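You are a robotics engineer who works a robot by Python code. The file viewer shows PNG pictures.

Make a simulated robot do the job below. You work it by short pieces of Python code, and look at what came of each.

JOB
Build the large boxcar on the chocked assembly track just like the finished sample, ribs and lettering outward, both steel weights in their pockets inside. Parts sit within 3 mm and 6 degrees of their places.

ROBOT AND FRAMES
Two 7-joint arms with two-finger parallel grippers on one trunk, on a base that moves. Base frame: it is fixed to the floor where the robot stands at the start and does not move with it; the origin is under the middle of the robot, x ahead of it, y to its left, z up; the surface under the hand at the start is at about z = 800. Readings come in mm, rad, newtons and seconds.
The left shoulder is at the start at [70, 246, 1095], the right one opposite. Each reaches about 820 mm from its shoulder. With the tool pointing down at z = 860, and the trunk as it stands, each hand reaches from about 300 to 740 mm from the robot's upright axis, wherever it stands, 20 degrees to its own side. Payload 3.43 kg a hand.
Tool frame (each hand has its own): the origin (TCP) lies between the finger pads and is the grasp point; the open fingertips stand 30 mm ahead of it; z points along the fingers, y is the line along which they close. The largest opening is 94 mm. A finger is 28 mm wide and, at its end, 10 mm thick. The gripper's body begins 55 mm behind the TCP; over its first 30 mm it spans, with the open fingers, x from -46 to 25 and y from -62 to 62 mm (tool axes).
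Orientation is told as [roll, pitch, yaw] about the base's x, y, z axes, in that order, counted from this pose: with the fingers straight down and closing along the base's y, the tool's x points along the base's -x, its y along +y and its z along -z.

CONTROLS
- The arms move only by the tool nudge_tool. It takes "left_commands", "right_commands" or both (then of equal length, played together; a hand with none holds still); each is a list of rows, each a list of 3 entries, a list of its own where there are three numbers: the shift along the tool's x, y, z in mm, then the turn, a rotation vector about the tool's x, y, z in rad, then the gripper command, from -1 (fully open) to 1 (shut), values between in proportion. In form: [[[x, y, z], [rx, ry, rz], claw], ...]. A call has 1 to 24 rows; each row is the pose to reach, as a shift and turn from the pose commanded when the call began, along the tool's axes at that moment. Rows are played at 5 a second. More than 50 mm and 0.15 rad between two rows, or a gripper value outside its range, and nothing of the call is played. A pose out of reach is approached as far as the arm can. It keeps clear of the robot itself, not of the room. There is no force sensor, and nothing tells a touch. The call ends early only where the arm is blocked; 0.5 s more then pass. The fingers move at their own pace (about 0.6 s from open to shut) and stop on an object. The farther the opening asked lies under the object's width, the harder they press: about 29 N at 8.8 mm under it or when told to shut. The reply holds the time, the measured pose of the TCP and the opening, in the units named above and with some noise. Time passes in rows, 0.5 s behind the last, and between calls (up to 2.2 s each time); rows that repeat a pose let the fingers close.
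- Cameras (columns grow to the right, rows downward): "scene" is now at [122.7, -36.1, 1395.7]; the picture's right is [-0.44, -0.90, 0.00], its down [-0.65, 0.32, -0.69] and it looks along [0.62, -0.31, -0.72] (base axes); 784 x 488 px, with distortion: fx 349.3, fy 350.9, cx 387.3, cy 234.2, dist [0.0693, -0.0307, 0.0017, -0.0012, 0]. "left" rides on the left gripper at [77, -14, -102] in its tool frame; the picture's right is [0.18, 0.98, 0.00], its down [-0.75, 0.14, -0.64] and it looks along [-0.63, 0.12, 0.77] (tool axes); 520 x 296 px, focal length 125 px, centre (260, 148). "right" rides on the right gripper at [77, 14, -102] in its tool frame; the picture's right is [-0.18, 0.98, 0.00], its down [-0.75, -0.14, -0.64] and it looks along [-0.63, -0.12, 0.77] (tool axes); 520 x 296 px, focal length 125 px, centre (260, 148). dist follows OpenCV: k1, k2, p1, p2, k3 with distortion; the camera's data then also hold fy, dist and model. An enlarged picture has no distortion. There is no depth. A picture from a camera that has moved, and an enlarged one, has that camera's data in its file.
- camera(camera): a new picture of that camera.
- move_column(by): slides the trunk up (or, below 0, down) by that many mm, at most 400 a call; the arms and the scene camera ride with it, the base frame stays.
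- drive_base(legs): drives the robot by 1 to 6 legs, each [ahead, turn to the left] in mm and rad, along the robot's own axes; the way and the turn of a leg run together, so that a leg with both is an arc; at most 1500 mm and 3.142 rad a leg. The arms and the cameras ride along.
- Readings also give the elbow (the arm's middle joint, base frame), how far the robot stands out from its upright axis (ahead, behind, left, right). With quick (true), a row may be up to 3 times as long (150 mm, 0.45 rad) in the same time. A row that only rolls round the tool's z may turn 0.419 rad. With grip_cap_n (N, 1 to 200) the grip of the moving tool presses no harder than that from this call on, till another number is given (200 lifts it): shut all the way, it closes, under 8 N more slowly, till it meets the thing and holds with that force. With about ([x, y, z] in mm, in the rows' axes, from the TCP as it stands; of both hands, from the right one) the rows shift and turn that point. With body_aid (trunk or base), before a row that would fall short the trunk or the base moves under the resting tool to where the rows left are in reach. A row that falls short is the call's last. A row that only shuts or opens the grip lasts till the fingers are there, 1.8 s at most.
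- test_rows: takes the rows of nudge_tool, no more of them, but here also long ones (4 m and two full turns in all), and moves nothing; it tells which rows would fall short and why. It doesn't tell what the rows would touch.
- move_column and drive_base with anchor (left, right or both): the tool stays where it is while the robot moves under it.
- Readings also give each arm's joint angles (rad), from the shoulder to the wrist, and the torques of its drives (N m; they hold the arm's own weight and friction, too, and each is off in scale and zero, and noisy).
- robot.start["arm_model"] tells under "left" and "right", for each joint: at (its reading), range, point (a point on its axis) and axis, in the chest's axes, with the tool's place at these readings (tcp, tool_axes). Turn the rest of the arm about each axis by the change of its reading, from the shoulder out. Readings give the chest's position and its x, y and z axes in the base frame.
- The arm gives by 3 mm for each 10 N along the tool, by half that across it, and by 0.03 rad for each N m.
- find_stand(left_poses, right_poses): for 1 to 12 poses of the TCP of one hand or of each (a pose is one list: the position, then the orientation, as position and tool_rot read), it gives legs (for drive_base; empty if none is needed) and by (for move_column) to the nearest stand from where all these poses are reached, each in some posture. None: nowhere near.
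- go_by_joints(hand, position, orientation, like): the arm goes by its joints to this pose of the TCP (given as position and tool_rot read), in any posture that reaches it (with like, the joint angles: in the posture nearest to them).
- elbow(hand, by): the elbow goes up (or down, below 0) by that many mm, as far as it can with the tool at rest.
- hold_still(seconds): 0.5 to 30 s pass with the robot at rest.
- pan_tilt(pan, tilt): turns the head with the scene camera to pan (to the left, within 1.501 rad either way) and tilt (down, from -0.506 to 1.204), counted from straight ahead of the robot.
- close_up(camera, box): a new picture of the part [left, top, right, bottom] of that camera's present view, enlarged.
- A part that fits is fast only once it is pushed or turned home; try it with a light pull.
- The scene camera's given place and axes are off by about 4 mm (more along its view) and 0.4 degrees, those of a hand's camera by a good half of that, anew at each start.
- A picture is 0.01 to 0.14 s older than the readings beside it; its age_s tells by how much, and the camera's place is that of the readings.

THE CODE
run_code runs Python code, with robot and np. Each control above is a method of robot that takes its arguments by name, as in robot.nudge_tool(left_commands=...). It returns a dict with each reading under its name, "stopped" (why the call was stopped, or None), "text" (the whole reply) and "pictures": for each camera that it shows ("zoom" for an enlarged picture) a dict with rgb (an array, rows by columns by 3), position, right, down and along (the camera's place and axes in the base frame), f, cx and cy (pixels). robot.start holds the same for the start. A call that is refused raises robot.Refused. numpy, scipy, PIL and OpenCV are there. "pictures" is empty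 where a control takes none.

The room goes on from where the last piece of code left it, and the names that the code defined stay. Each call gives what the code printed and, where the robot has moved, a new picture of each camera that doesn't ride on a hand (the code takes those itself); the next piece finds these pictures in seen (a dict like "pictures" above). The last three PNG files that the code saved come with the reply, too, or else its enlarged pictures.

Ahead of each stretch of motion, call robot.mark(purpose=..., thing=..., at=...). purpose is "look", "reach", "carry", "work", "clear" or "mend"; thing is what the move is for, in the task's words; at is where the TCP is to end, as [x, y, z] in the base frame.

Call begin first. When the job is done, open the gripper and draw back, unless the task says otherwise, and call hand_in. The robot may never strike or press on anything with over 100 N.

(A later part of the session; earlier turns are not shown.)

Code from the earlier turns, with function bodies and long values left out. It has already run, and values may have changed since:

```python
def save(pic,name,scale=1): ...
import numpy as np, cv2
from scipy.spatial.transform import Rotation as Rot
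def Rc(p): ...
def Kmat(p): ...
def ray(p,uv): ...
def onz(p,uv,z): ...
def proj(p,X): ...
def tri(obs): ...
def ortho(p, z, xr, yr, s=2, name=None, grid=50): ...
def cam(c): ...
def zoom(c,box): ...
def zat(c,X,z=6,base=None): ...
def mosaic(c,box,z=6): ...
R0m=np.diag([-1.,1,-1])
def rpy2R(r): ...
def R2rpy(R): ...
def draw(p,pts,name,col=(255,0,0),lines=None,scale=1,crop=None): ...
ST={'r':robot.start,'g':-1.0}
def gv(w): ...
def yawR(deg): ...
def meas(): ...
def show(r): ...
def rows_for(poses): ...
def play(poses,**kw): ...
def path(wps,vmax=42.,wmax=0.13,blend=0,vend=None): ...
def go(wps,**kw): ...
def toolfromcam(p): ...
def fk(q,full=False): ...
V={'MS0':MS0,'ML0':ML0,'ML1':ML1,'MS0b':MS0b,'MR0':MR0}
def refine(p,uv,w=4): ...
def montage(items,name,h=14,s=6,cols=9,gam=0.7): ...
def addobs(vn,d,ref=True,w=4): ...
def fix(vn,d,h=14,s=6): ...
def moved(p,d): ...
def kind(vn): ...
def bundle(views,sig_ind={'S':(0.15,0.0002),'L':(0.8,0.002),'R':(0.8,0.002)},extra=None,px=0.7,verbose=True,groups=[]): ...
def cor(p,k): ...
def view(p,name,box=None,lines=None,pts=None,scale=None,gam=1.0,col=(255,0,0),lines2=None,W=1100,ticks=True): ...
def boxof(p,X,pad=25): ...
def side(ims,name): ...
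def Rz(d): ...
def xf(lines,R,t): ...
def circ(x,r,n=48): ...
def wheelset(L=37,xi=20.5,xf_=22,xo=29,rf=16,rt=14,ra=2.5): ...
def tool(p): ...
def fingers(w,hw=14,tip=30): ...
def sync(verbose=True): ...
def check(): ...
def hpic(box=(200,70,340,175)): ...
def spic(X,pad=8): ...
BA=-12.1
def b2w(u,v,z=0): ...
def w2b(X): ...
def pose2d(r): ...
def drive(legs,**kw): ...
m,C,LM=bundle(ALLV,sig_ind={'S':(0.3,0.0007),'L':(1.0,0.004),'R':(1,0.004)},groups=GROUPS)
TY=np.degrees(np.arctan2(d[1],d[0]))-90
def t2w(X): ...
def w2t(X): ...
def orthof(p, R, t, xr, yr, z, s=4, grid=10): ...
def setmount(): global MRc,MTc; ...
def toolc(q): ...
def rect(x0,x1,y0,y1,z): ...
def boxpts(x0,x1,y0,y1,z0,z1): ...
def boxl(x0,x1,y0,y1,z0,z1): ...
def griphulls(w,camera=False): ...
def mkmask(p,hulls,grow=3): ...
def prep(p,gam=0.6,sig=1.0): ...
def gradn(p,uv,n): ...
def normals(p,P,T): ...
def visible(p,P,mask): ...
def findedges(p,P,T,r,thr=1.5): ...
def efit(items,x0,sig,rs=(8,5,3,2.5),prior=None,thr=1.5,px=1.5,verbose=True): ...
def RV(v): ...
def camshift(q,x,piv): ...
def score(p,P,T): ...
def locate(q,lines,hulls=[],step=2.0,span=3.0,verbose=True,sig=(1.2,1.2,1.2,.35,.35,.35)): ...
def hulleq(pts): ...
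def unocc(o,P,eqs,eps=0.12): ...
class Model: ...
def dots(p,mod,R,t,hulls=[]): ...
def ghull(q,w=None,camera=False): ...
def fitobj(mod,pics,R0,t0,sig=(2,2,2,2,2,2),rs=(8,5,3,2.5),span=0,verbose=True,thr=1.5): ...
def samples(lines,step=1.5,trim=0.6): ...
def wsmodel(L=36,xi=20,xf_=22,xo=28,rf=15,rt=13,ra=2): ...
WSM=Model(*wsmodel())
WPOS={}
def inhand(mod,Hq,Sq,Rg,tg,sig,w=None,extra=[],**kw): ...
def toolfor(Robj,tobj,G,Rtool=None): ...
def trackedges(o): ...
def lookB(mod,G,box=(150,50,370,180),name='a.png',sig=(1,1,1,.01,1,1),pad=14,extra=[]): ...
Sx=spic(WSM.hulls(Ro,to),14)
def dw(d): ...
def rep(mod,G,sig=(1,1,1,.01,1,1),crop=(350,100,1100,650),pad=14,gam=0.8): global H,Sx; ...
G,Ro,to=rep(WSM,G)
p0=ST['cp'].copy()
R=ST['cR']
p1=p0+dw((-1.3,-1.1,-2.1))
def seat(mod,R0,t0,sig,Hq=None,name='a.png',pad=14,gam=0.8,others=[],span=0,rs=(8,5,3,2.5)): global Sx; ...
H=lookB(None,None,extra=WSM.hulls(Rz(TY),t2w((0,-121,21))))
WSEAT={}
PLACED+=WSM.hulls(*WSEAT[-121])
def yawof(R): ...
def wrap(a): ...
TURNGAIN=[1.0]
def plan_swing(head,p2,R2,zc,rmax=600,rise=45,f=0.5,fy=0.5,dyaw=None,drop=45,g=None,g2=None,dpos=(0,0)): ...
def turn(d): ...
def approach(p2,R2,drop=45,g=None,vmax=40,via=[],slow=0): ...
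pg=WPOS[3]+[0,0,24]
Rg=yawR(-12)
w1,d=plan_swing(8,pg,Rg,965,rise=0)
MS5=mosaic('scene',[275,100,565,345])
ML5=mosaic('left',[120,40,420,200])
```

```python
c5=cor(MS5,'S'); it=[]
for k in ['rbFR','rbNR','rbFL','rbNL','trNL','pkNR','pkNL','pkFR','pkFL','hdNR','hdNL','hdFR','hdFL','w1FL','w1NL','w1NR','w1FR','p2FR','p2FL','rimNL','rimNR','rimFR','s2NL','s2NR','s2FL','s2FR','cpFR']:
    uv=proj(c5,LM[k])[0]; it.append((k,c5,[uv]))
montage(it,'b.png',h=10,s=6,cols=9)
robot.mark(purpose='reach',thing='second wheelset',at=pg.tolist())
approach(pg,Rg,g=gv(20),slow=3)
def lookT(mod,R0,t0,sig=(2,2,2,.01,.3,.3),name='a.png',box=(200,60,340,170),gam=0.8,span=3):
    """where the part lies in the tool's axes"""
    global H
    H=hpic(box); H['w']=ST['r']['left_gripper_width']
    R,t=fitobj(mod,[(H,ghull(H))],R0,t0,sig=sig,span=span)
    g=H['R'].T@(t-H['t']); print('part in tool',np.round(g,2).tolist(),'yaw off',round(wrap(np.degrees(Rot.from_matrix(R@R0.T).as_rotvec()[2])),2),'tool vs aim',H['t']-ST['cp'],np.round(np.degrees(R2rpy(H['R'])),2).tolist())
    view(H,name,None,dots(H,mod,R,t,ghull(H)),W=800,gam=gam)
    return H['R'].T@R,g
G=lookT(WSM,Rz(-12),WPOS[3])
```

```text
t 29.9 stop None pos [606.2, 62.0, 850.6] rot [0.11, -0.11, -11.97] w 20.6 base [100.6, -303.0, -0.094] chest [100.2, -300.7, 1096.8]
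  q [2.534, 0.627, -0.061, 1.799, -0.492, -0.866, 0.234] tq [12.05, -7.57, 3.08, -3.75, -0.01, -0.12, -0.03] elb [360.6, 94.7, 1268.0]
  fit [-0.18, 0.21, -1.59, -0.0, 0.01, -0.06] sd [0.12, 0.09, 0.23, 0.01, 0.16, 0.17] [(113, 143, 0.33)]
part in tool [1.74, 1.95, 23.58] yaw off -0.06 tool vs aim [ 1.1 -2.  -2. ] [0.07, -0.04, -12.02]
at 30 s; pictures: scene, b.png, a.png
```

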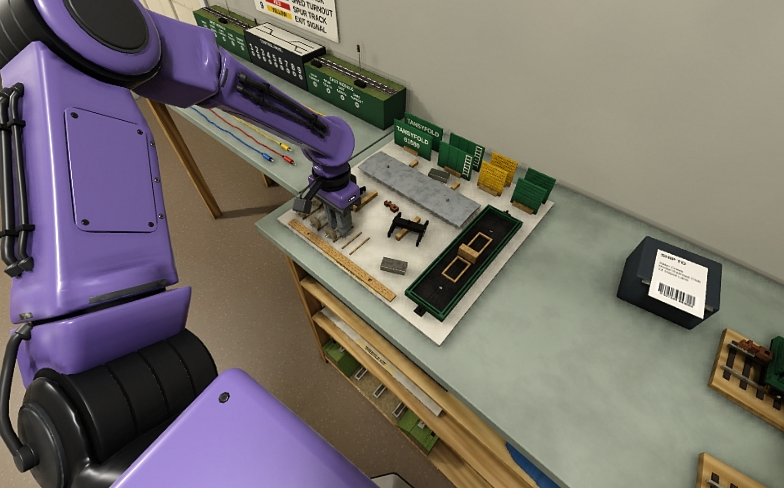

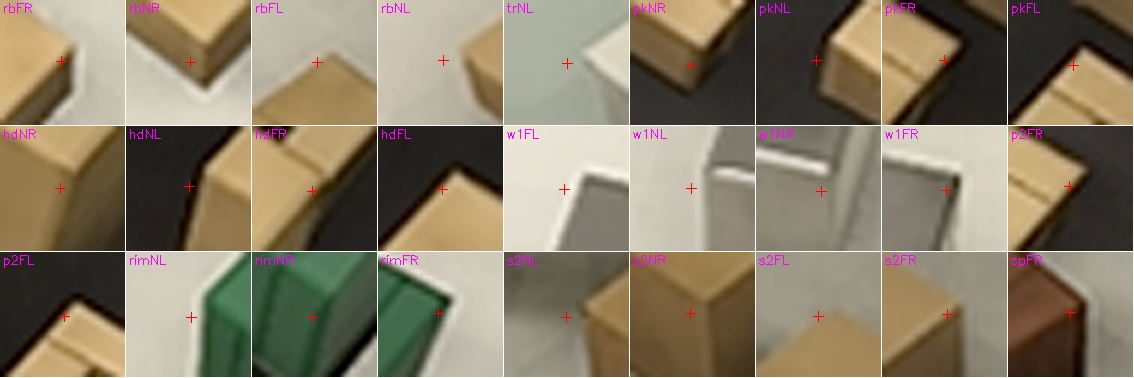

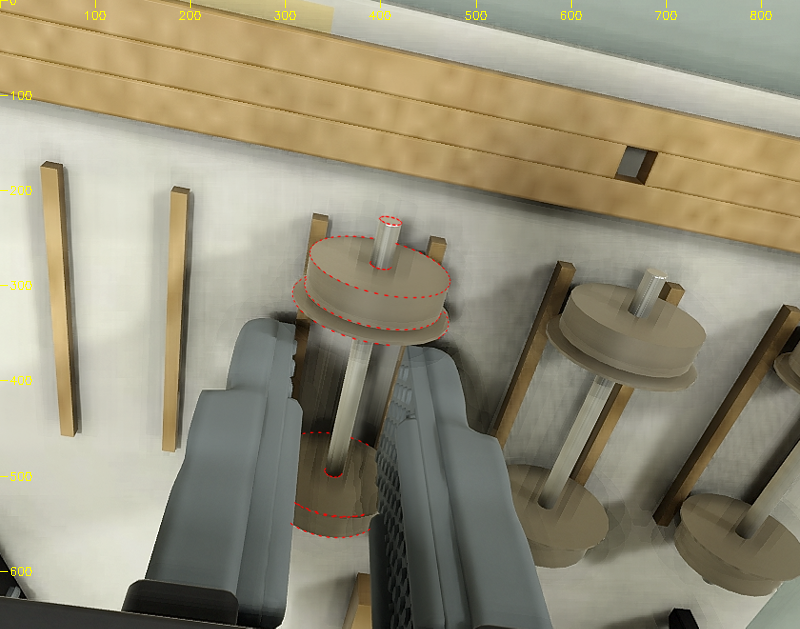

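```python
MS6=mosaic('scene',[350,105,565,250]); V['MS6']=MS6
YMID=-0.3
def grab(dtool,w,cap=None,**kw):
    p=ST['cp']+ST['cR']@np.array(dtool,float); R=ST['cR']
    if cap: kw['grip_cap_n']=cap
    return play([(p,R,gv(w)),(p,R,1.0)],**kw)
grab((0,G[1][1]-YMID,0),12)
G=(R0m,np.array([G[1][0],YMID,G[1][2]]))
def carry(thing,tobj,G,Rg,head,zc,hover,rise=45,rmax=600,drop=45,**kw):
    pg=np.array(tobj,float)-Rg@G[1]
    w1,d=plan_swing(head,pg,Rg,zc,rise=rise,rmax=rmax,**kw)
    robot.mark(purpose='carry',thing=thing,at=pg.tolist())
    go(w1,blend=0.8); turn(d)
    return pg
pg=carry('second wheelset',t2w((0,-69,21)),G,yawR(TY),-75,965,10)
approach(pg+[0,0,10],yawR(TY),drop=40,slow=3)
G,Ro,to=rep(WSM,G,sig=(1.5,.5,1.5,.01,1.5,1))
```

```text
t 30.5 stop None pos [606.8, 64.6, 848.9] rot [0.11, -0.11, -11.97] w 3.0 base [100.6, -303.0, -0.094] chest [100.2, -300.6, 1096.8]
  q [2.534, 0.63, -0.065, 1.796, -0.492, -0.867, 0.229] tq [12.8, -6.83, 2.77, -3.87, 0.03, -0.31, -0.12] elb [362.1, 95.5, 1270.1]
robot frame: from [471.1 409.6 850.6] mid [495.5 338.3 965. ] to [577.2 306.2 861.5] yaw -7 by 89 turn -82.0
t 32.9 stop None pos [625.7, -8.0, 965.1] rot [0.11, -0.34, 32.43] w 3.0 base [100.6, -303.0, -0.094] chest [100.1, -300.6, 1096.5]
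  q [2.707, 0.281, -0.065, 1.777, -0.003, -1.073, 0.946] tq [12.23, -4.98, 0.68, -5.16, 0.12, -0.14, -0.05] elb [341.1, 8.6, 1333.8]
t 37.0 stop None pos [465.7, -779.8, 964.5] rot [0.17, -0.34, -49.27] w 3.0 base [97.4, -299.9, -1.514] chest [99.7, -301.5, 1095.1]
  q [2.709, 0.281, -0.065, 1.78, -0.002, -1.072, 0.944] tq [12.75, -4.32, 0.91, -5.47, 0.04, -0.21, -0.07] elb [439.2, -495.7, 1335.3]
  bench u,v [ 160.7 -273.9] heading -74.72
t 39.5 stop None pos [437.2, -863.9, 871.4] rot [-0.06, -0.29, -5.1] w 3.0 base [97.4, -299.9, -1.514] chest [99.6, -301.6, 1095.1]
  q [2.269, 0.065, -0.096, 1.412, 0.302, -0.997, 1.557] tq [16.79, -1.68, -1.37, -5.5, 0.01, -0.16, -0.12] elb [385.9, -598.5, 1257.5]
  fit [-0.14, 0.23, -0.82, -0.01, 0.02, -0.0] sd [0.11, 0.07, 0.03, 0.02, 0.04, 0.01] [(1172, 1214, 0.1)]
tool [  4.1 -71.1  53.8] tilt [-0.14, -0.18, -0.06] reading off [-0.2  0.2 -0.8] vs aim [ 2.1 -2.6 -0.8]
  fit [-0.25, 0.03, 0.75, -0.0, 0.08, -0.21] sd [0.08, 0.12, 0.23, 0.01, 0.3, 0.25] [(84, 98, 0.38), (73, 114, 0.82)]
  in hand [1.99, -0.27, 22.83] [-0.0, 0.08, -0.21]
PART [2.17, -71.4, 30.99] [-0.14, -0.09, -0.27]
at 40 s; pictures: scene, a.png
```

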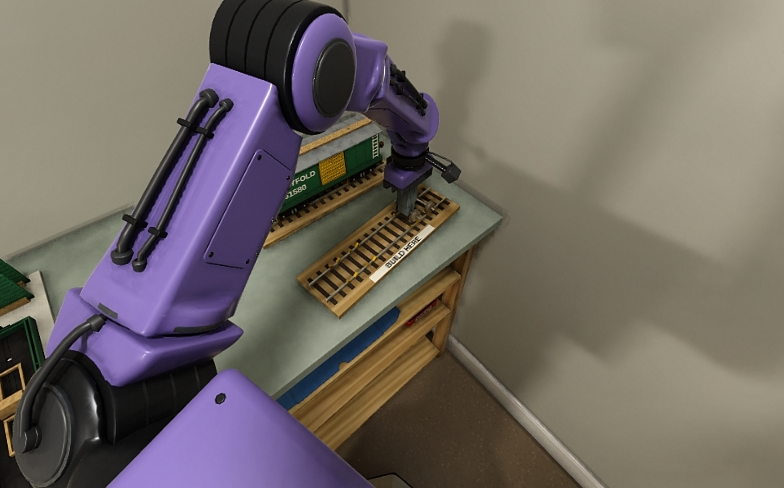

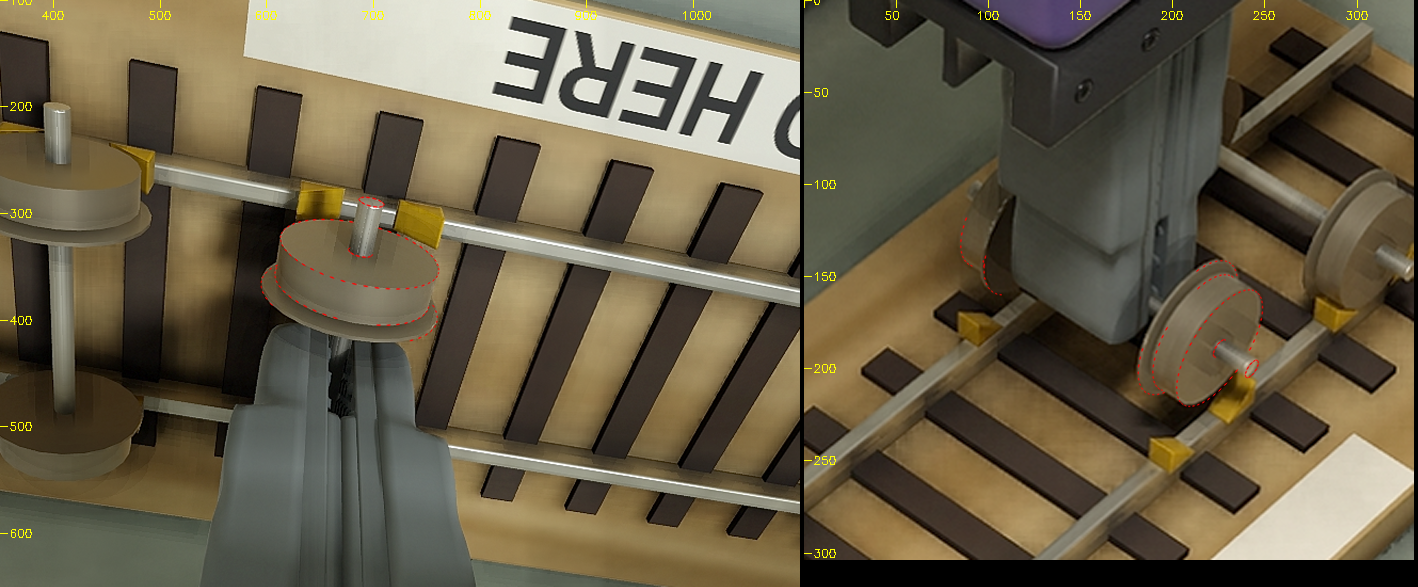

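```python
def locS(q,lines,hulls,verbose=False):
    prep(q); P,T=samples(lines,2.0); mk=mkmask(q,hulls,4); v=visible(q,P,mk); P,T=P[v],T[v]
    piv=np.array(q['position'])
    x=efit([(lambda x:(camshift(q,x,piv),P,T),mk)],np.zeros(6),(.5,.5,.5,.08,.08,.08),rs=(4,3,2.5),verbose=verbose)
    return camshift(q,x,piv)
def spicB(X,pad,hulls):
    q=spic(list(X)+[t2w([(-45,w2t(np.vstack(X))[:,1].mean(),0),(-62,w2t(np.vstack(X))[:,1].mean(),0)])],pad)
    return locS(q,trackedges(q['position']),list(hulls)+PLACED)
def rep(mod,G,sig=(1,1,1,.01,1,1),crop=(350,100,1100,650),pad=14,gam=0.8,**kw):
    global H,Sx
    H=lookB(mod,G)
    Ro,to=H['R']@G[0],H['t']+H['R']@G[1]
    Sx=spicB(mod.hulls(Ro,to),pad,mod.hulls(Ro,to)+ghull(H,None,True))
    G=inhand(mod,H,Sx,G[0],G[1],sig,**kw)
    Ro,to=H['R']@G[0],H['t']+H['R']@G[1]; print('PART',np.round(w2t(to),2).tolist(),np.round(np.degrees(Rot.from_matrix(Rz(-TY)@Ro).as_euler('xyz')),2).tolist())
    side([view(H,None,crop,dots(H,mod,Ro,to,ghull(H)),W=700,gam=gam),view(Sx,None,None,dots(Sx,mod,Ro,to,ghull(H,None,True)),W=600,gam=gam)],'a.png')
    return G,Ro,to
def lower(d,dR=None,about=None,fr=((.75,.12),(1,.45),(1,.8),(1,1))):
    """d: world shift of the part; dR: world rotation about `about`"""
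    p0,R0=ST['cp'].copy(),ST['cR']; ps=[]
    rv=np.zeros(3) if dR is None else Rot.from_matrix(dR).as_rotvec(); ab=p0 if about is None else about
    for a,b in fr:
        Rr=Rot.from_rotvec(rv*a).as_matrix()
        ps.append((Rr@(p0-ab)+ab+np.array([d[0]*a,d[1]*a,d[2]*b]),Rr@R0,ST['g']))
    return play(ps)
lower(t2w((0,-69,21.3))-to)
G,Ro,to=rep(WSM,G)
```

```text
t 40.6 stop None pos [434.0, -858.4, 861.6] rot [-0.06, -0.29, -5.1] w 3.0 base [97.4, -299.9, -1.514] chest [99.5, -301.6, 1095.1]
  q [2.258, 0.059, -0.094, 1.429, 0.297, -0.965, 1.548] tq [16.62, -1.64, -1.23, -5.1, 0.06, -0.17, -0.13] elb [379.0, -598.5, 1255.4]
  fit [-0.61, 1.49, 0.12, 0.12, 0.04, 0.05] sd [0.1, 0.07, 0.03, 0.02, 0.04, 0.01] [(1130, 1175, 0.1)]
tool [  0.9 -67.7  44.5] tilt [-0.13, -0.18, -0.07] reading off [-0.7  1.7  0.1] vs aim [ 1.2 -1.5 -0.4]
  fit [0.01, -0.04, -0.11, 0.0, 0.0, -0.04] sd [0.07, 0.11, 0.2, 0.01, 0.27, 0.23] [(78, 98, 0.34), (102, 116, 0.25)]
  in hand [1.98, -0.31, 22.93] [0.0, 0.0, -0.04]
PART [-0.99, -68.1, 21.53] [-0.13, -0.09, -0.32]
at 41 s; pictures: scene, a.png
```

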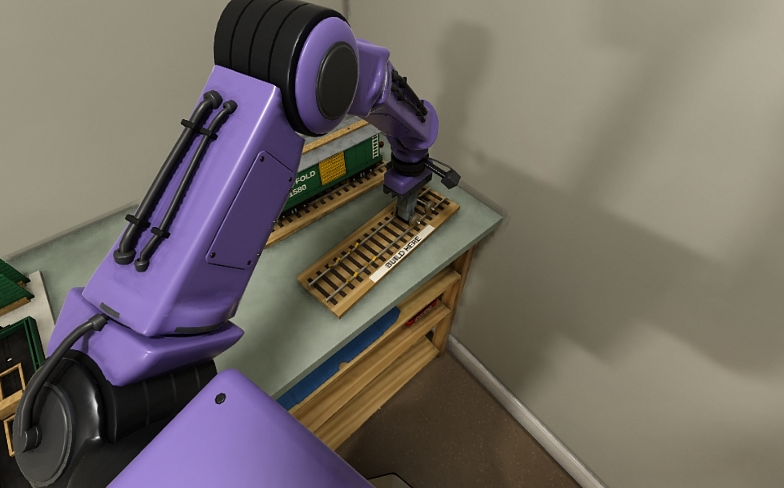

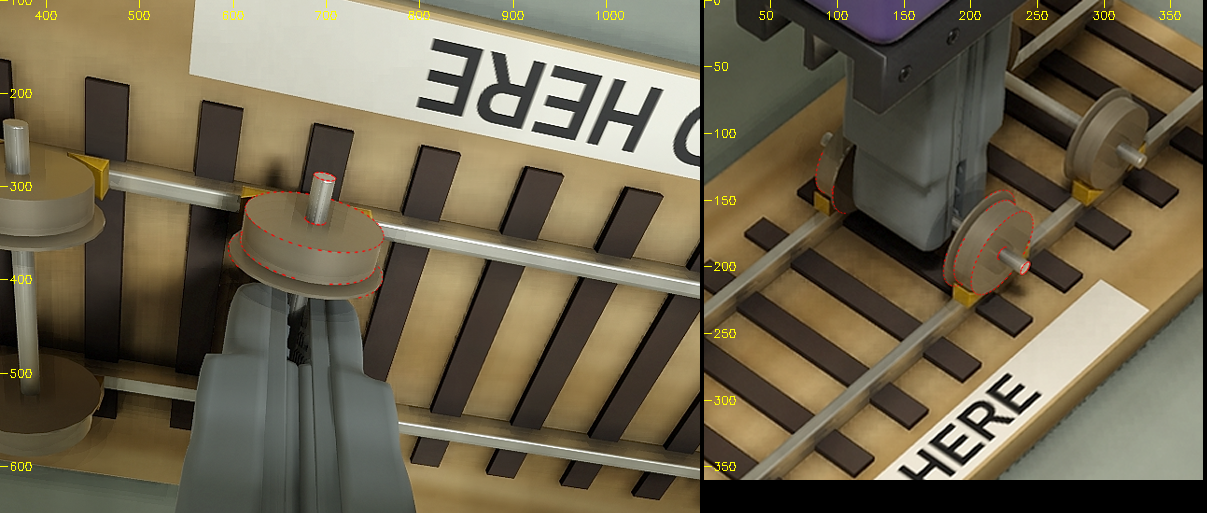

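```python
def release(thing,d=(0,0,0),w=16,n=1):
    p=ST['cp']+dw(d); robot.mark(purpose='clear',thing=thing,at=p.tolist())
    return play(([(p,ST['cR'],ST['g'])] if np.any(d) else [])+[(p,ST['cR'],gv(w))]*n)
def seatS(mod,R0,t0,sig,name='b.png',pad=14,gam=0.8,span=0,rs=(8,5,3,2.5),others=[]):
    global Sx
    Hq=cor(cam('left'),'L'); Hq['t'],Hq['R']=toolc(Hq)
    Sx=spicB(mod.hulls(R0,t0),pad,mod.hulls(R0,t0)+ghull(Hq,None,True))
    R,t=fitobj(mod,[(Sx,ghull(Hq,None,True)+others)],R0,t0,sig=sig,span=span,rs=rs)
    print('SEAT',np.round(w2t(t),2).tolist(),np.round(np.degrees(Rot.from_matrix(Rz(-TY)@R).as_euler('xyz')),2).tolist())
    view(Sx,name,None,dots(Sx,mod,R,t,others),W=600,gam=gam); return R,t
release('second wheelset',(0.7,-0.7,0))
pg=WPOS[2]+[0,0,24]; Rg=yawR(-12)
w1,d=plan_swing(10,pg,Rg,965,rise=50,g=gv(20))
robot.mark(purpose='reach',thing='third wheelset',at=pg.tolist())
go(w1,blend=0.8)
WSEAT[-69]=seatS(WSM,Rz(TY),t2w((0,-69,21)),(2,2,.5,.01,2,2)); PLACED+=WSM.hulls(*WSEAT[-69])
```

```text
t 41.3 stop None pos [433.9, -861.0, 862.3] rot [-0.06, -0.29, -5.1] w 15.9 base [97.4, -299.9, -1.514] chest [99.5, -301.5, 1095.1]
  q [2.258, 0.061, -0.094, 1.424, 0.298, -0.97, 1.548] tq [16.55, -1.63, -1.36, -5.31, 0.04, -0.18, -0.09] elb [385.2, -599.4, 1252.6]
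robot frame: from [576.2 302.5 861.8] mid [495.6 338.2 965. ] to [500.7 432.5 850.5] yaw 82 by -92 turn 84.7
t 43.7 stop None pos [467.0, -778.4, 965.1] rot [-0.06, -0.34, -50.94] w 19.4 base [97.4, -299.9, -1.514] chest [99.7, -301.4, 1094.8]
  q [2.71, 0.283, -0.063, 1.78, -0.007, -1.068, 0.915] tq [12.84, -4.32, 0.81, -5.13, -0.04, -0.16, -0.12] elb [439.7, -496.3, 1332.7]
  fit [-0.59, -0.24, -0.11, -0.0, 0.14, -0.05] sd [0.29, 0.37, 0.46, 0.01, 0.25, 0.22] [(179, 225, 0.28)]
SEAT [-0.59, -69.24, 20.89] [-0.0, 0.14, -0.05]
at 44 s; pictures: scene, b.png
```

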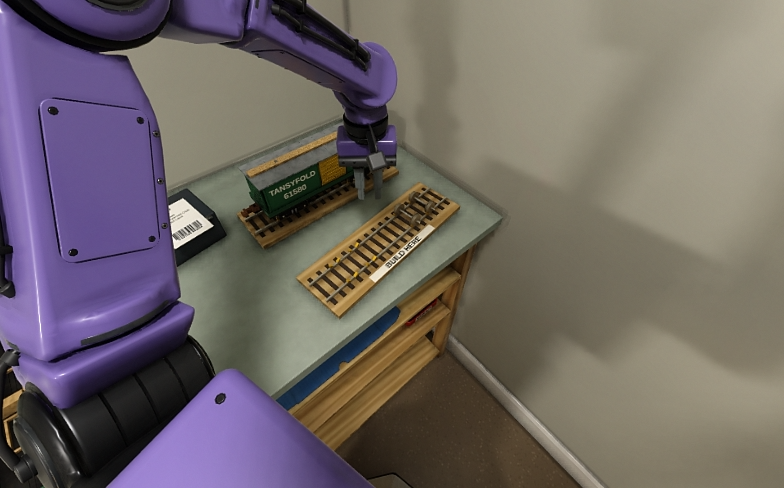

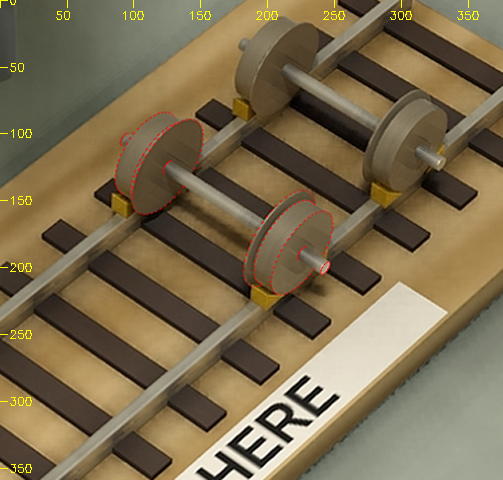

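```python
MS7=mosaic('scene',[228,130,350,255]); V['MS7']=MS7; save(MS7,'b.png',1.5)
turn(d)
approach(pg,Rg,g=gv(20),slow=3)
G=lookT(WSM,Rz(-12),WPOS[2])
```

```text
t 47.9 stop None pos [604.2, 27.7, 965.0] rot [0.11, -0.46, 34.89] w 19.4 base [99.1, -300.5, -0.026] chest [99.6, -301.4, 1094.8]
  q [2.71, 0.281, -0.065, 1.78, -0.005, -1.07, 0.916] tq [12.9, -4.94, 0.77, -5.09, 0.09, -0.29, -0.05] elb [318.8, 18.6, 1334.0]
  bench u,v [ 160.6 -273.8] heading 11.01
t 50.5 stop None pos [619.5, 113.5, 850.5] rot [0.11, -0.29, -12.15] w 19.4 base [99.1, -300.5, -0.026] chest [99.7, -301.1, 1095.0]
  q [2.416, 0.635, 0.016, 1.602, -0.41, -0.963, 0.108] tq [14.15, -6.44, 2.64, -3.74, -0.04, -0.14, -0.08] elb [353.3, 112.1, 1249.1]
  fit [-0.91, -0.88, -1.12, -0.0, 0.01, -0.08] sd [0.11, 0.09, 0.22, 0.01, 0.15, 0.17] [(127, 147, 0.31)]
part in tool [4.21, -0.84, 24.87] yaw off -0.08 tool vs aim [ 3.2 -0.7 -0.2] [0.03, -0.13, -12.13]
at 51 s; pictures: scene, b.png, a.png
```

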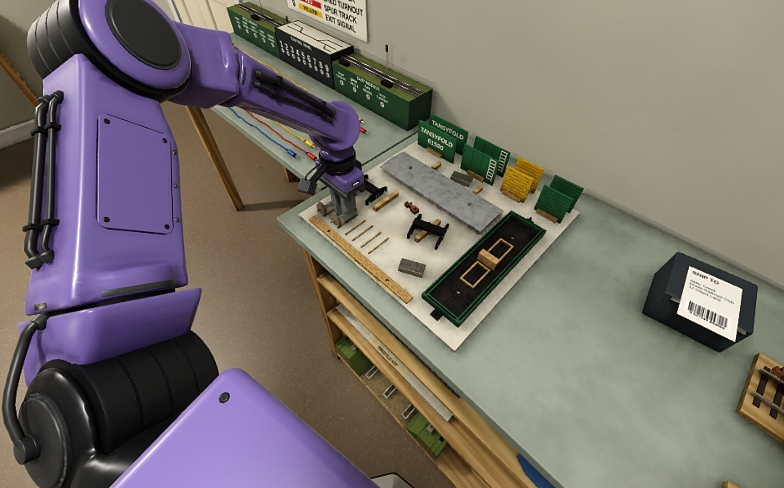

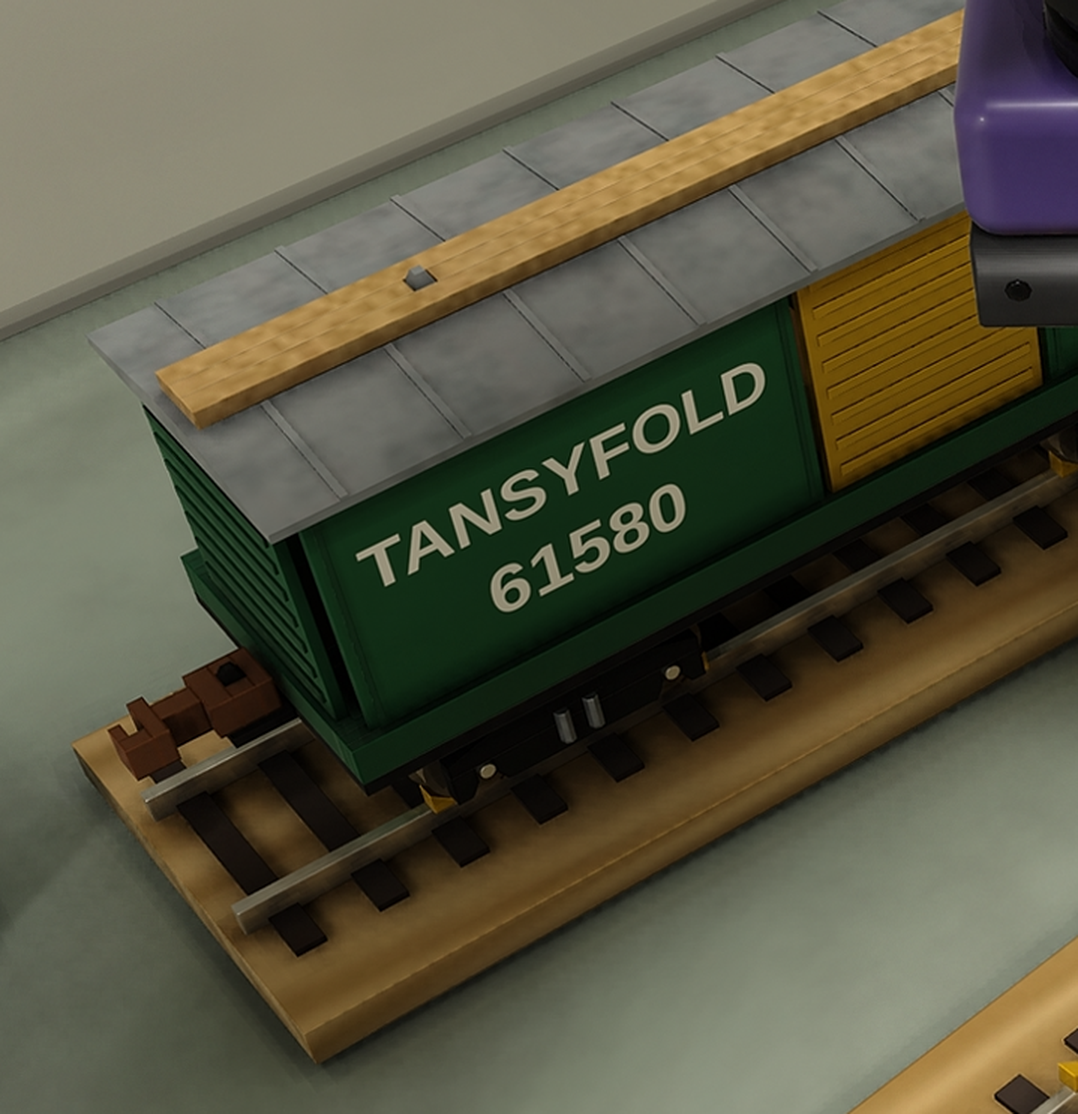

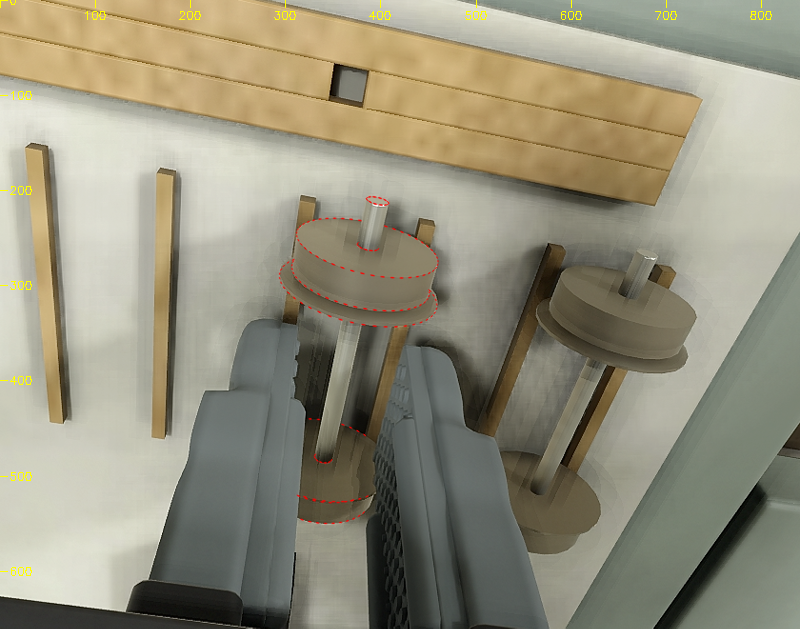

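```python
grab((2.5,G[1][1]-YMID,0),12)
H=hpic((220,60,306,140)); G=inhand(WSM,H,None,R0m,(1.5,YMID,24.5),(2,.3,1.5,.01,1,.5),span=2)
def turn(d,legs=None):
    r=drive(legs or [[0,np.radians(d)]])
    print('  reading - aim',np.array(r['left_position'])-ST['cp'])
    ST['cp']=np.array(r['left_position'],float); return r
pg=carry('third wheelset',t2w((0,69,21)),G,yawR(TY),-66,950,10,rmax=590)
approach(pg+[0,0,10],yawR(TY),drop=40,slow=3)
G,Ro,to=rep(WSM,G,sig=(1.5,.5,1.5,.01,1.5,1))
```

```text
t 51.1 stop None pos [616.5, 113.6, 850.8] rot [0.11, -0.29, -12.03] w 2.7 base [99.1, -300.5, -0.026] chest [99.5, -301.2, 1095.0]
  q [2.424, 0.635, 0.01, 1.614, -0.415, -0.956, 0.11] tq [14.09, -7.27, 2.65, -3.66, -0.04, -0.17, -0.05] elb [353.7, 112.9, 1251.7]
  fit [-1.98, 0.01, -0.3, -0.0, 0.08, -0.15] sd [0.18, 0.13, 0.57, 0.01, 0.35, 0.26] [(86, 100, 0.39)]
  in hand [3.48, -0.29, 24.8] [-0.0, 0.08, -0.15]
robot frame: from [505.3 423.7 850.5] mid [486.9 333.2 950. ] to [486.1 254.7 862.7] yaw -11 by 84 turn -77.0
t 53.3 stop None pos [595.4, 21.7, 950.3] rot [-0.17, -0.57, 29.97] w 2.5 base [99.1, -300.5, -0.026] chest [99.6, -301.2, 1094.9]
  q [2.709, 0.291, -0.058, 1.833, -0.049, -1.007, 0.841] tq [12.9, -4.82, 1.24, -4.89, 0.12, -0.3, -0.05] elb [320.8, 25.1, 1332.2]
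t 57.1 stop None pos [539.5, -695.8, 949.8] rot [-0.23, -0.4, -45.26] w 2.5 base [99.0, -300.4, -1.331] chest [100.0, -301.4, 1094.9]
  q [2.707, 0.291, -0.058, 1.833, -0.049, -1.005, 0.84] tq [12.46, -4.18, 1.09, -5.25, 0.07, -0.24, -0.09] elb [473.4, -428.0, 1333.7]
  bench u,v [ 161.  -273.7] heading -64.1
  reading - aim [-0.1 -1.1 -0.2]
t 59.7 stop None pos [449.8, -725.4, 872.1] rot [-0.4, -0.23, -5.33] w 2.5 base [99.0, -300.4, -1.331] chest [99.6, -301.5, 1094.9]
  q [2.501, -0.038, -0.002, 1.847, 0.243, -0.75, 1.415] tq [13.64, -1.0, -1.23, -4.3, 0.01, -0.11, -0.11] elb [389.9, -503.9, 1308.0]
  fit [-1.5, 1.27, 0.15, -0.14, 0.02, 0.01] sd [0.11, 0.07, 0.03, 0.02, 0.04, 0.01] [(1125, 1149, 0.1)]
tool [ 5.2 67.6 54.7] tilt [-0.52, -0.23, -0.23] reading off [-1.5  1.   0.2] vs aim [ 1.5 -1.8 -1.1]
  fit [0.03, 0.02, -0.12, -0.0, 0.13, -0.04] sd [0.07, 0.11, 0.22, 0.01, 0.26, 0.23] [(100, 109, 0.3), (90, 109, 0.28)]
  in hand [3.45, -0.28, 24.92] [-0.0, 0.13, -0.04]
PART [1.81, 67.16, 29.77] [-0.52, -0.03, -0.43]
at 60 s; pictures: scene, a.png
```

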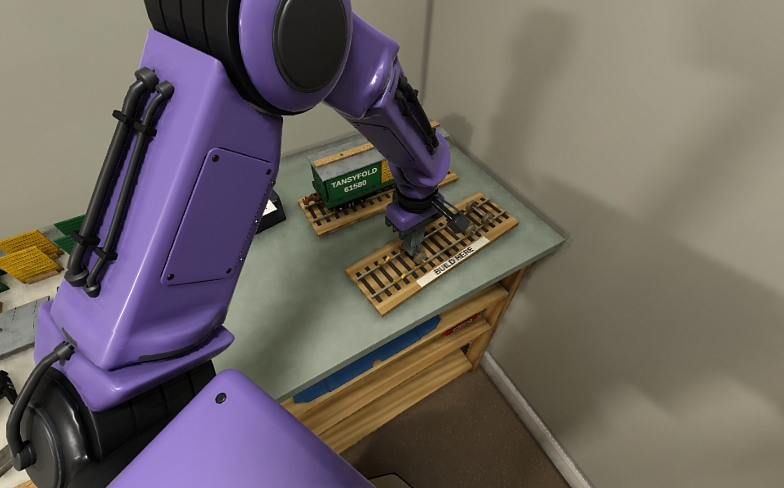

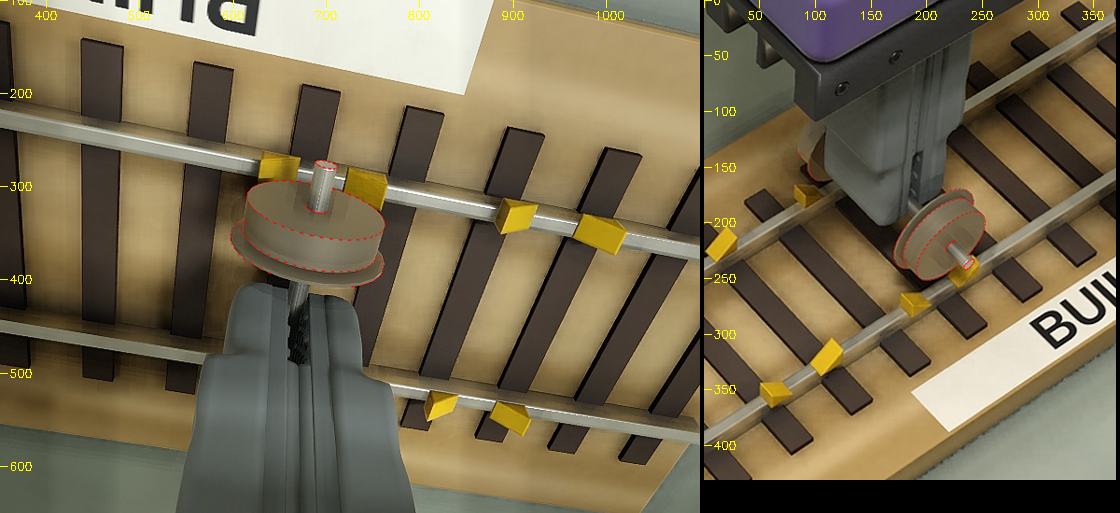

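```python
dd=t2w((0,69,21.3))-to; dd[:2]*=0.8
lower(dd)
G,Ro,to=rep(WSM,G)
e=w2t(to)-[0,69,21]
if abs(e[0])<1.3 and abs(e[1])<1.3 and e[2]<1.5:
    release('third wheelset')
    pg=WPOS[1]+[0,0,24]; Rg=yawR(-12)
    w1,d=plan_swing(14,pg,Rg,950,rise=50,g=gv(20))
    robot.mark(purpose='reach',thing='fourth wheelset',at=pg.tolist())
    go(w1,blend=0.8)
    WSEAT[69]=seatS(WSM,Rz(TY),t2w((0,69,21)),(2,2,.5,.01,2,2)); PLACED+=WSM.hulls(*WSEAT[69])
```

```text
t 61.1 stop None pos [448.8, -721.8, 863.5] rot [-0.4, -0.23, -5.33] w 2.5 base [99.0, -300.4, -1.331] chest [99.5, -301.5, 1094.9]
  q [2.485, -0.04, 0.0, 1.855, 0.237, -0.721, 1.407] tq [13.89, -0.67, -1.31, -4.15, 0.04, -0.19, -0.08] elb [392.6, -506.2, 1304.9]
  fit [0.68, 1.33, -0.86, -0.05, 0.02, 0.1] sd [0.1, 0.07, 0.03, 0.02, 0.04, 0.01] [(1108, 1133, 0.1)]
tool [ 3.3 69.9 46. ] tilt [-0.54, -0.24, -0.26] reading off [ 0.6  1.2 -0.9] vs aim [ 1.2 -1.  -1.3]
  fit [-0.03, -0.04, 0.15, -0.0, -0.06, -0.03] sd [0.08, 0.14, 0.24, 0.01, 0.28, 0.28] [(95, 109, 0.4), (90, 109, 0.31)]
  in hand [3.48, -0.32, 24.77] [-0.0, -0.06, -0.03]
PART [-0.03, 69.35, 21.2] [-0.54, -0.1, -0.49]
t 61.6 stop None pos [448.8, -722.0, 863.2] rot [-0.52, -0.29, -5.1] w 16.4 base [99.0, -300.4, -1.331] chest [99.4, -301.5, 1094.9]
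  q [2.484, -0.042, -0.002, 1.854, 0.239, -0.721, 1.408] tq [13.38, -0.19, -1.08, -4.4, -0.05, -0.22, -0.11] elb [392.6, -506.2, 1304.9]
robot frame: from [492.3 237.4 864.2] mid [500.8 330.5 950. ] to [541.7 445.1 850.5] yaw 71 by -85 turn 78.1
t 63.8 stop None pos [541.7, -710.3, 949.4] rot [-0.17, -0.29, -47.56] w 20.6 base [99.0, -300.4, -1.331] chest [99.7, -301.5, 1094.8]
  q [2.667, 0.293, -0.035, 1.777, -0.038, -1.031, 0.808] tq [13.31, -4.22, 0.71, -4.91, -0.02, -0.18, -0.09] elb [474.0, -437.2, 1329.9]
  fit [0.05, -0.15, -0.09, -0.0, 0.17, -0.08] sd [0.27, 0.26, 0.46, 0.01, 0.22, 0.18] [(167, 223, 0.27)]
SEAT [0.05, 68.85, 20.91] [-0.0, 0.17, -0.08]
at 64 s; pictures: scene, a.png, b.png
```

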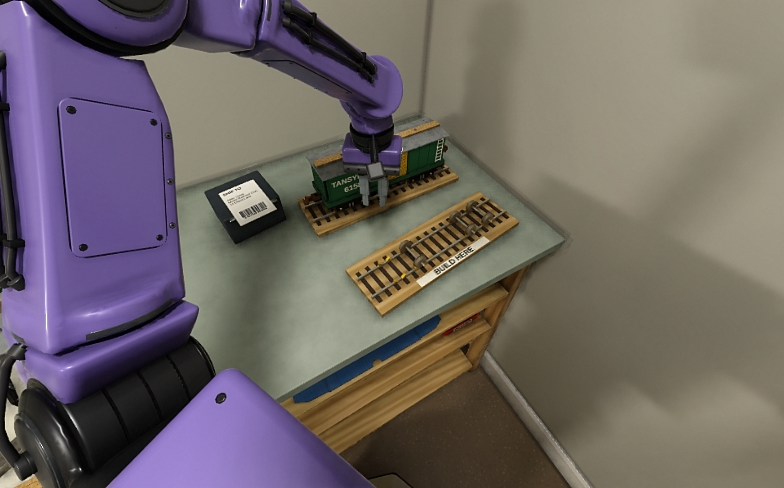

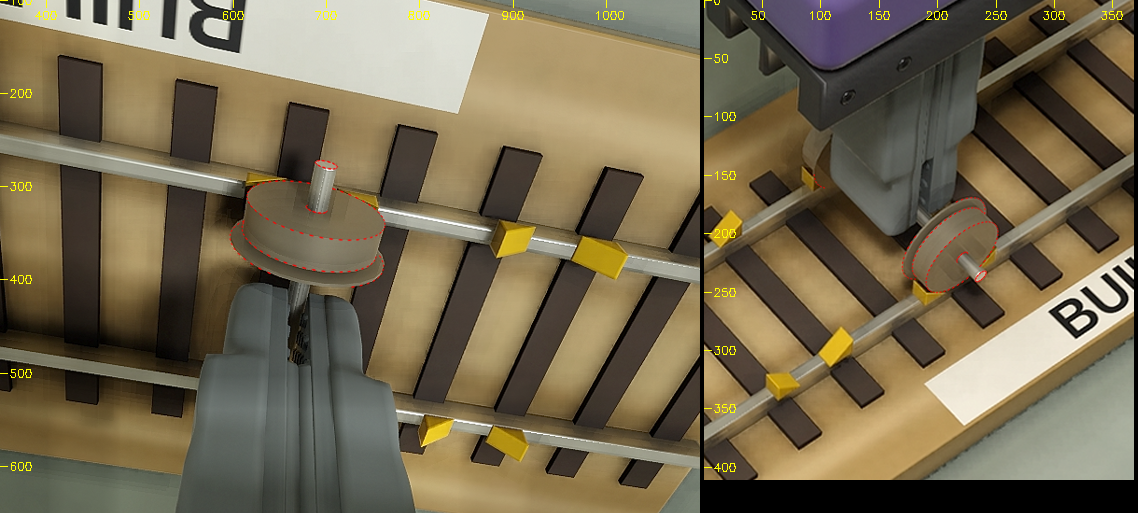

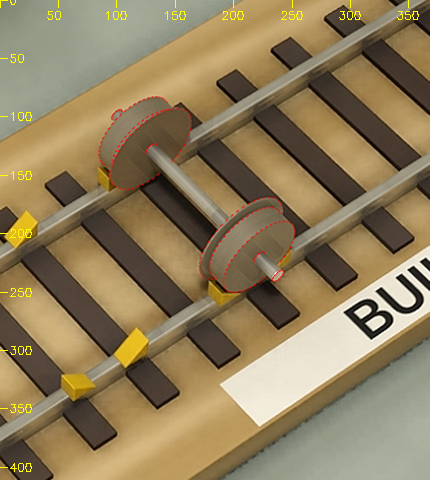

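```python
turn(d)
ML8=mosaic('left',[130,40,400,200]); V['ML8']=ML8
approach(pg+b2w(-1.5,0.5),Rg,g=gv(20),slow=3)
G=lookT(WSM,Rz(-12),WPOS[1])
ML9=mosaic('left',[130,90,420,200]); V['ML9']=ML9; view(ML9,'b.png',W=1500,gam=0.6)
```

```text
t 67.7 stop None pos [588.7, 46.6, 949.2] rot [-0.23, -0.34, 30.83] w 20.6 base [100.9, -299.9, 0.038] chest [99.7, -301.6, 1094.8]
  q [2.667, 0.291, -0.035, 1.777, -0.037, -1.033, 0.81] tq [13.35, -4.8, 0.81, -4.89, 0.05, -0.28, -0.04] elb [310.5, 38.8, 1329.2]
  bench u,v [ 160.7 -274. ] heading 14.19
  reading - aim [ 0.7 -0.1 -0.8]
t 70.4 stop None pos [627.1, 163.0, 850.9] rot [0.06, -0.29, -11.97] w 20.6 base [100.9, -299.9, 0.036] chest [99.5, -301.3, 1095.1]
  q [2.299, 0.646, 0.089, 1.41, -0.342, -1.058, 0.005] tq [14.25, -6.73, 3.23, -4.57, 0.11, -0.25, -0.1] elb [348.0, 126.1, 1228.5]
  fit [-2.5, -0.55, -0.74, -0.0, 0.04, -0.05] sd [0.12, 0.09, 0.24, 0.01, 0.16, 0.17] [(111, 139, 0.31)]
part in tool [1.48, -0.15, 25.58] yaw off -0.05 tool vs aim [ 0.2 -0.9  0.8] [-0.12, -0.25, -11.94]
at 70 s; pictures: scene, a.png, b.png
```

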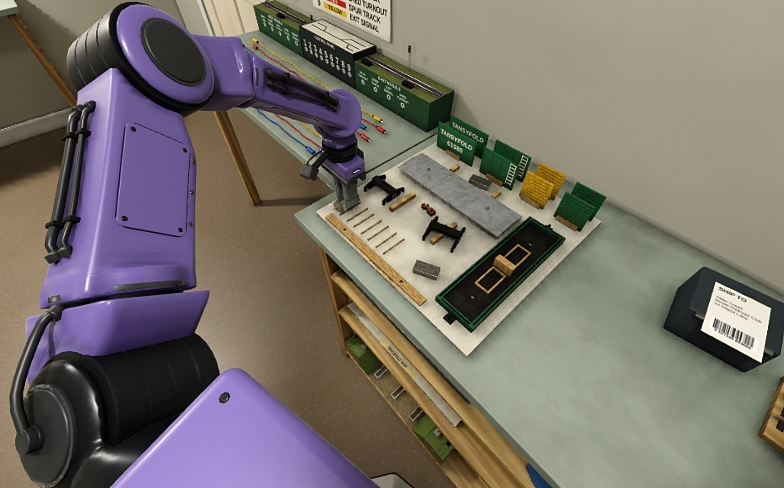

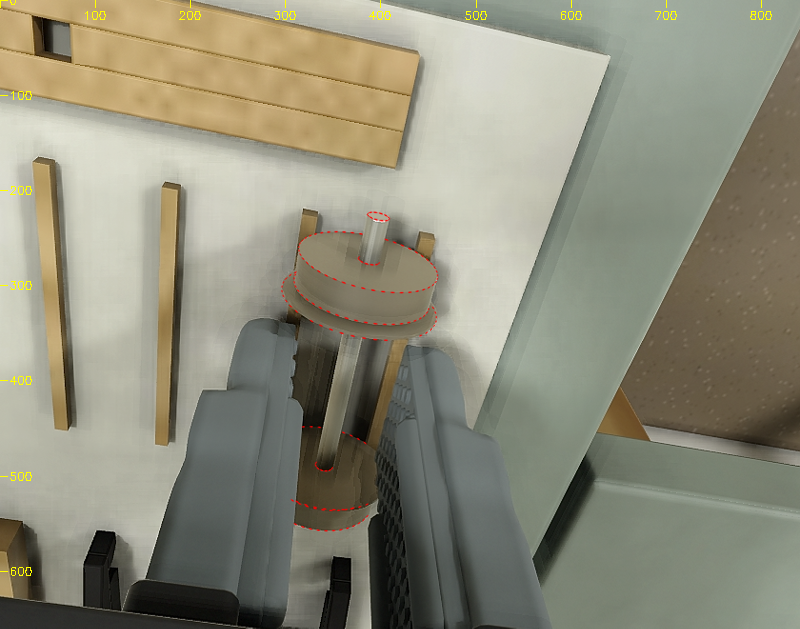

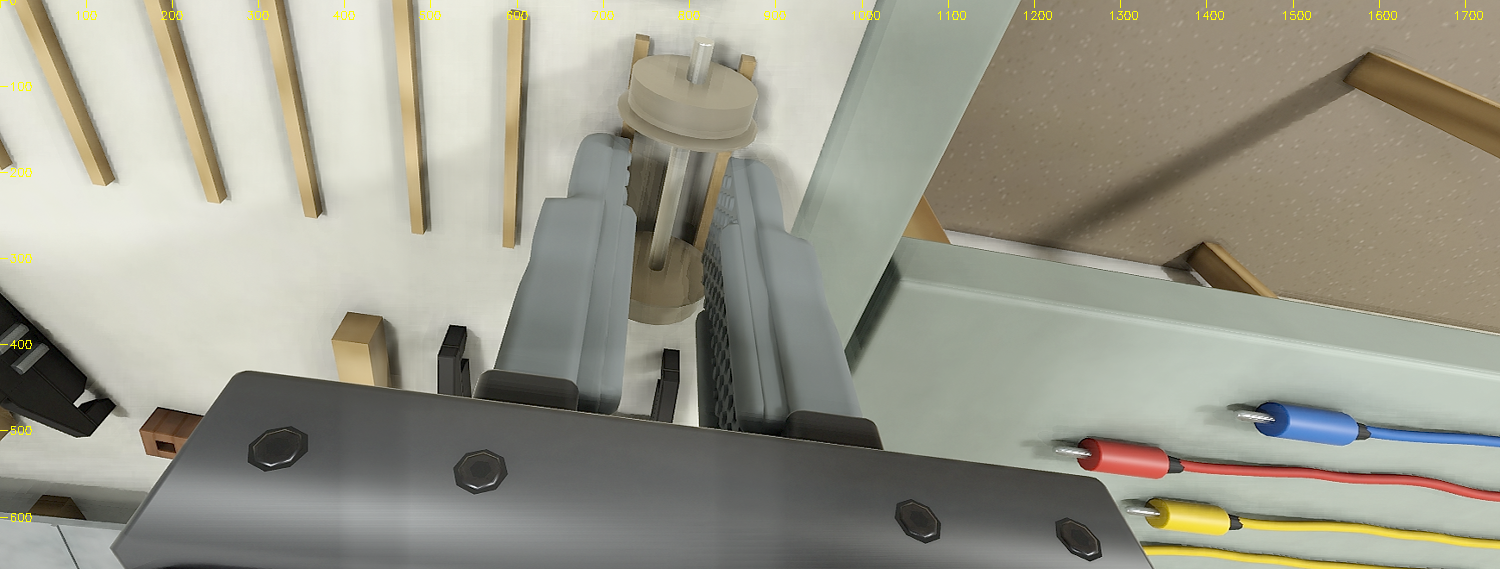

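```python
MS8=mosaic('scene',[355,150,540,260]); V['MS8']=MS8
grab((0,0,1.0),10)
H=hpic((220,60,306,140)); G=inhand(WSM,H,None,R0m,(1.5,YMID,24.5),(2,.3,1.5,.01,1,.5),span=2)
pg=carry('fourth wheelset',t2w((0,121,21)),G,yawR(TY),-60,945,10,rmax=590)
approach(pg+dw((-1,1.3,10.5)),yawR(TY),drop=40,slow=3)
G,Ro,to=rep(WSM,G,sig=(1.5,.5,1.5,.01,1.5,1))
```

```text
t 71.1 stop None pos [626.2, 161.1, 850.1] rot [0.11, -0.46, -12.03] w 2.6 base [100.9, -299.9, 0.036] chest [99.5, -301.3, 1095.1]
  q [2.297, 0.646, 0.089, 1.412, -0.344, -1.054, 0.005] tq [14.48, -6.71, 2.44, -3.52, 0.07, -0.31, -0.08] elb [348.0, 126.1, 1228.5]
  fit [-0.25, -0.01, 0.0, -0.0, 0.24, -0.19] sd [0.2, 0.13, 0.59, 0.01, 0.35, 0.26] [(87, 100, 0.35)]
  in hand [1.75, -0.31, 24.5] [-0.0, 0.24, -0.19]
robot frame: from [541.4 444.3 849.5] mid [491.6 326.2 945. ] to [461.3 221.2 862.4] yaw -14 by 81 turn -74.1
t 73.2 stop None pos [580.0, 42.8, 945.3] rot [0.0, -0.46, 28.65] w 2.6 base [100.9, -299.9, 0.036] chest [99.6, -301.4, 1095.1]
  q [2.688, 0.29, -0.037, 1.826, -0.061, -1.0, 0.784] tq [12.99, -4.7, 0.89, -4.97, 0.11, -0.2, -0.05] elb [308.3, 36.6, 1328.2]
t 76.9 stop None pos [568.9, -661.7, 944.3] rot [0.06, -0.46, -44.69] w 2.6 base [100.7, -300.6, -1.242] chest [100.0, -301.3, 1095.1]
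  q [2.686, 0.291, -0.037, 1.824, -0.061, -1.0, 0.782] tq [12.77, -4.0, 1.16, -5.16, 0.04, -0.24, -0.07] elb [486.7, -402.4, 1331.5]
  bench u,v [ 160.9 -273.6] heading -59.14
  reading - aim [ 1.9  0.1 -0.7]
t 79.4 stop None pos [450.9, -671.4, 874.2] rot [-0.11, -0.34, -4.98] w 2.6 base [100.7, -300.6, -1.242] chest [99.6, -301.5, 1095.1]
  q [2.576, -0.08, 0.054, 1.974, 0.239, -0.689, 1.374] tq [12.69, -0.17, -1.26, -3.86, 0.0, -0.11, -0.11] elb [387.0, -465.7, 1324.1]
  fit [-0.28, 0.31, -1.06, -0.1, 0.08, -0.02] sd [0.14, 0.12, 0.05, 0.04, 0.05, 0.02] [(796, 812, 0.1)]
tool [  1.2 120.9  56.4] tilt [-0.35, -0.25, 0.11] reading off [-0.4  0.1 -1.1] vs aim [ 0.3 -1.8  0.4]
  fit [-0.04, 0.02, 0.15, 0.0, 0.01, 0.07] sd [0.09, 0.14, 0.25, 0.01, 0.27, 0.28] [(85, 101, 0.33), (83, 99, 0.3)]
  in hand [1.79, -0.29, 24.35] [0.0, 0.01, 0.07]
PART [-0.52, 120.44, 32.07] [-0.35, -0.01, -0.01]
at 79 s; pictures: scene, a.png
```

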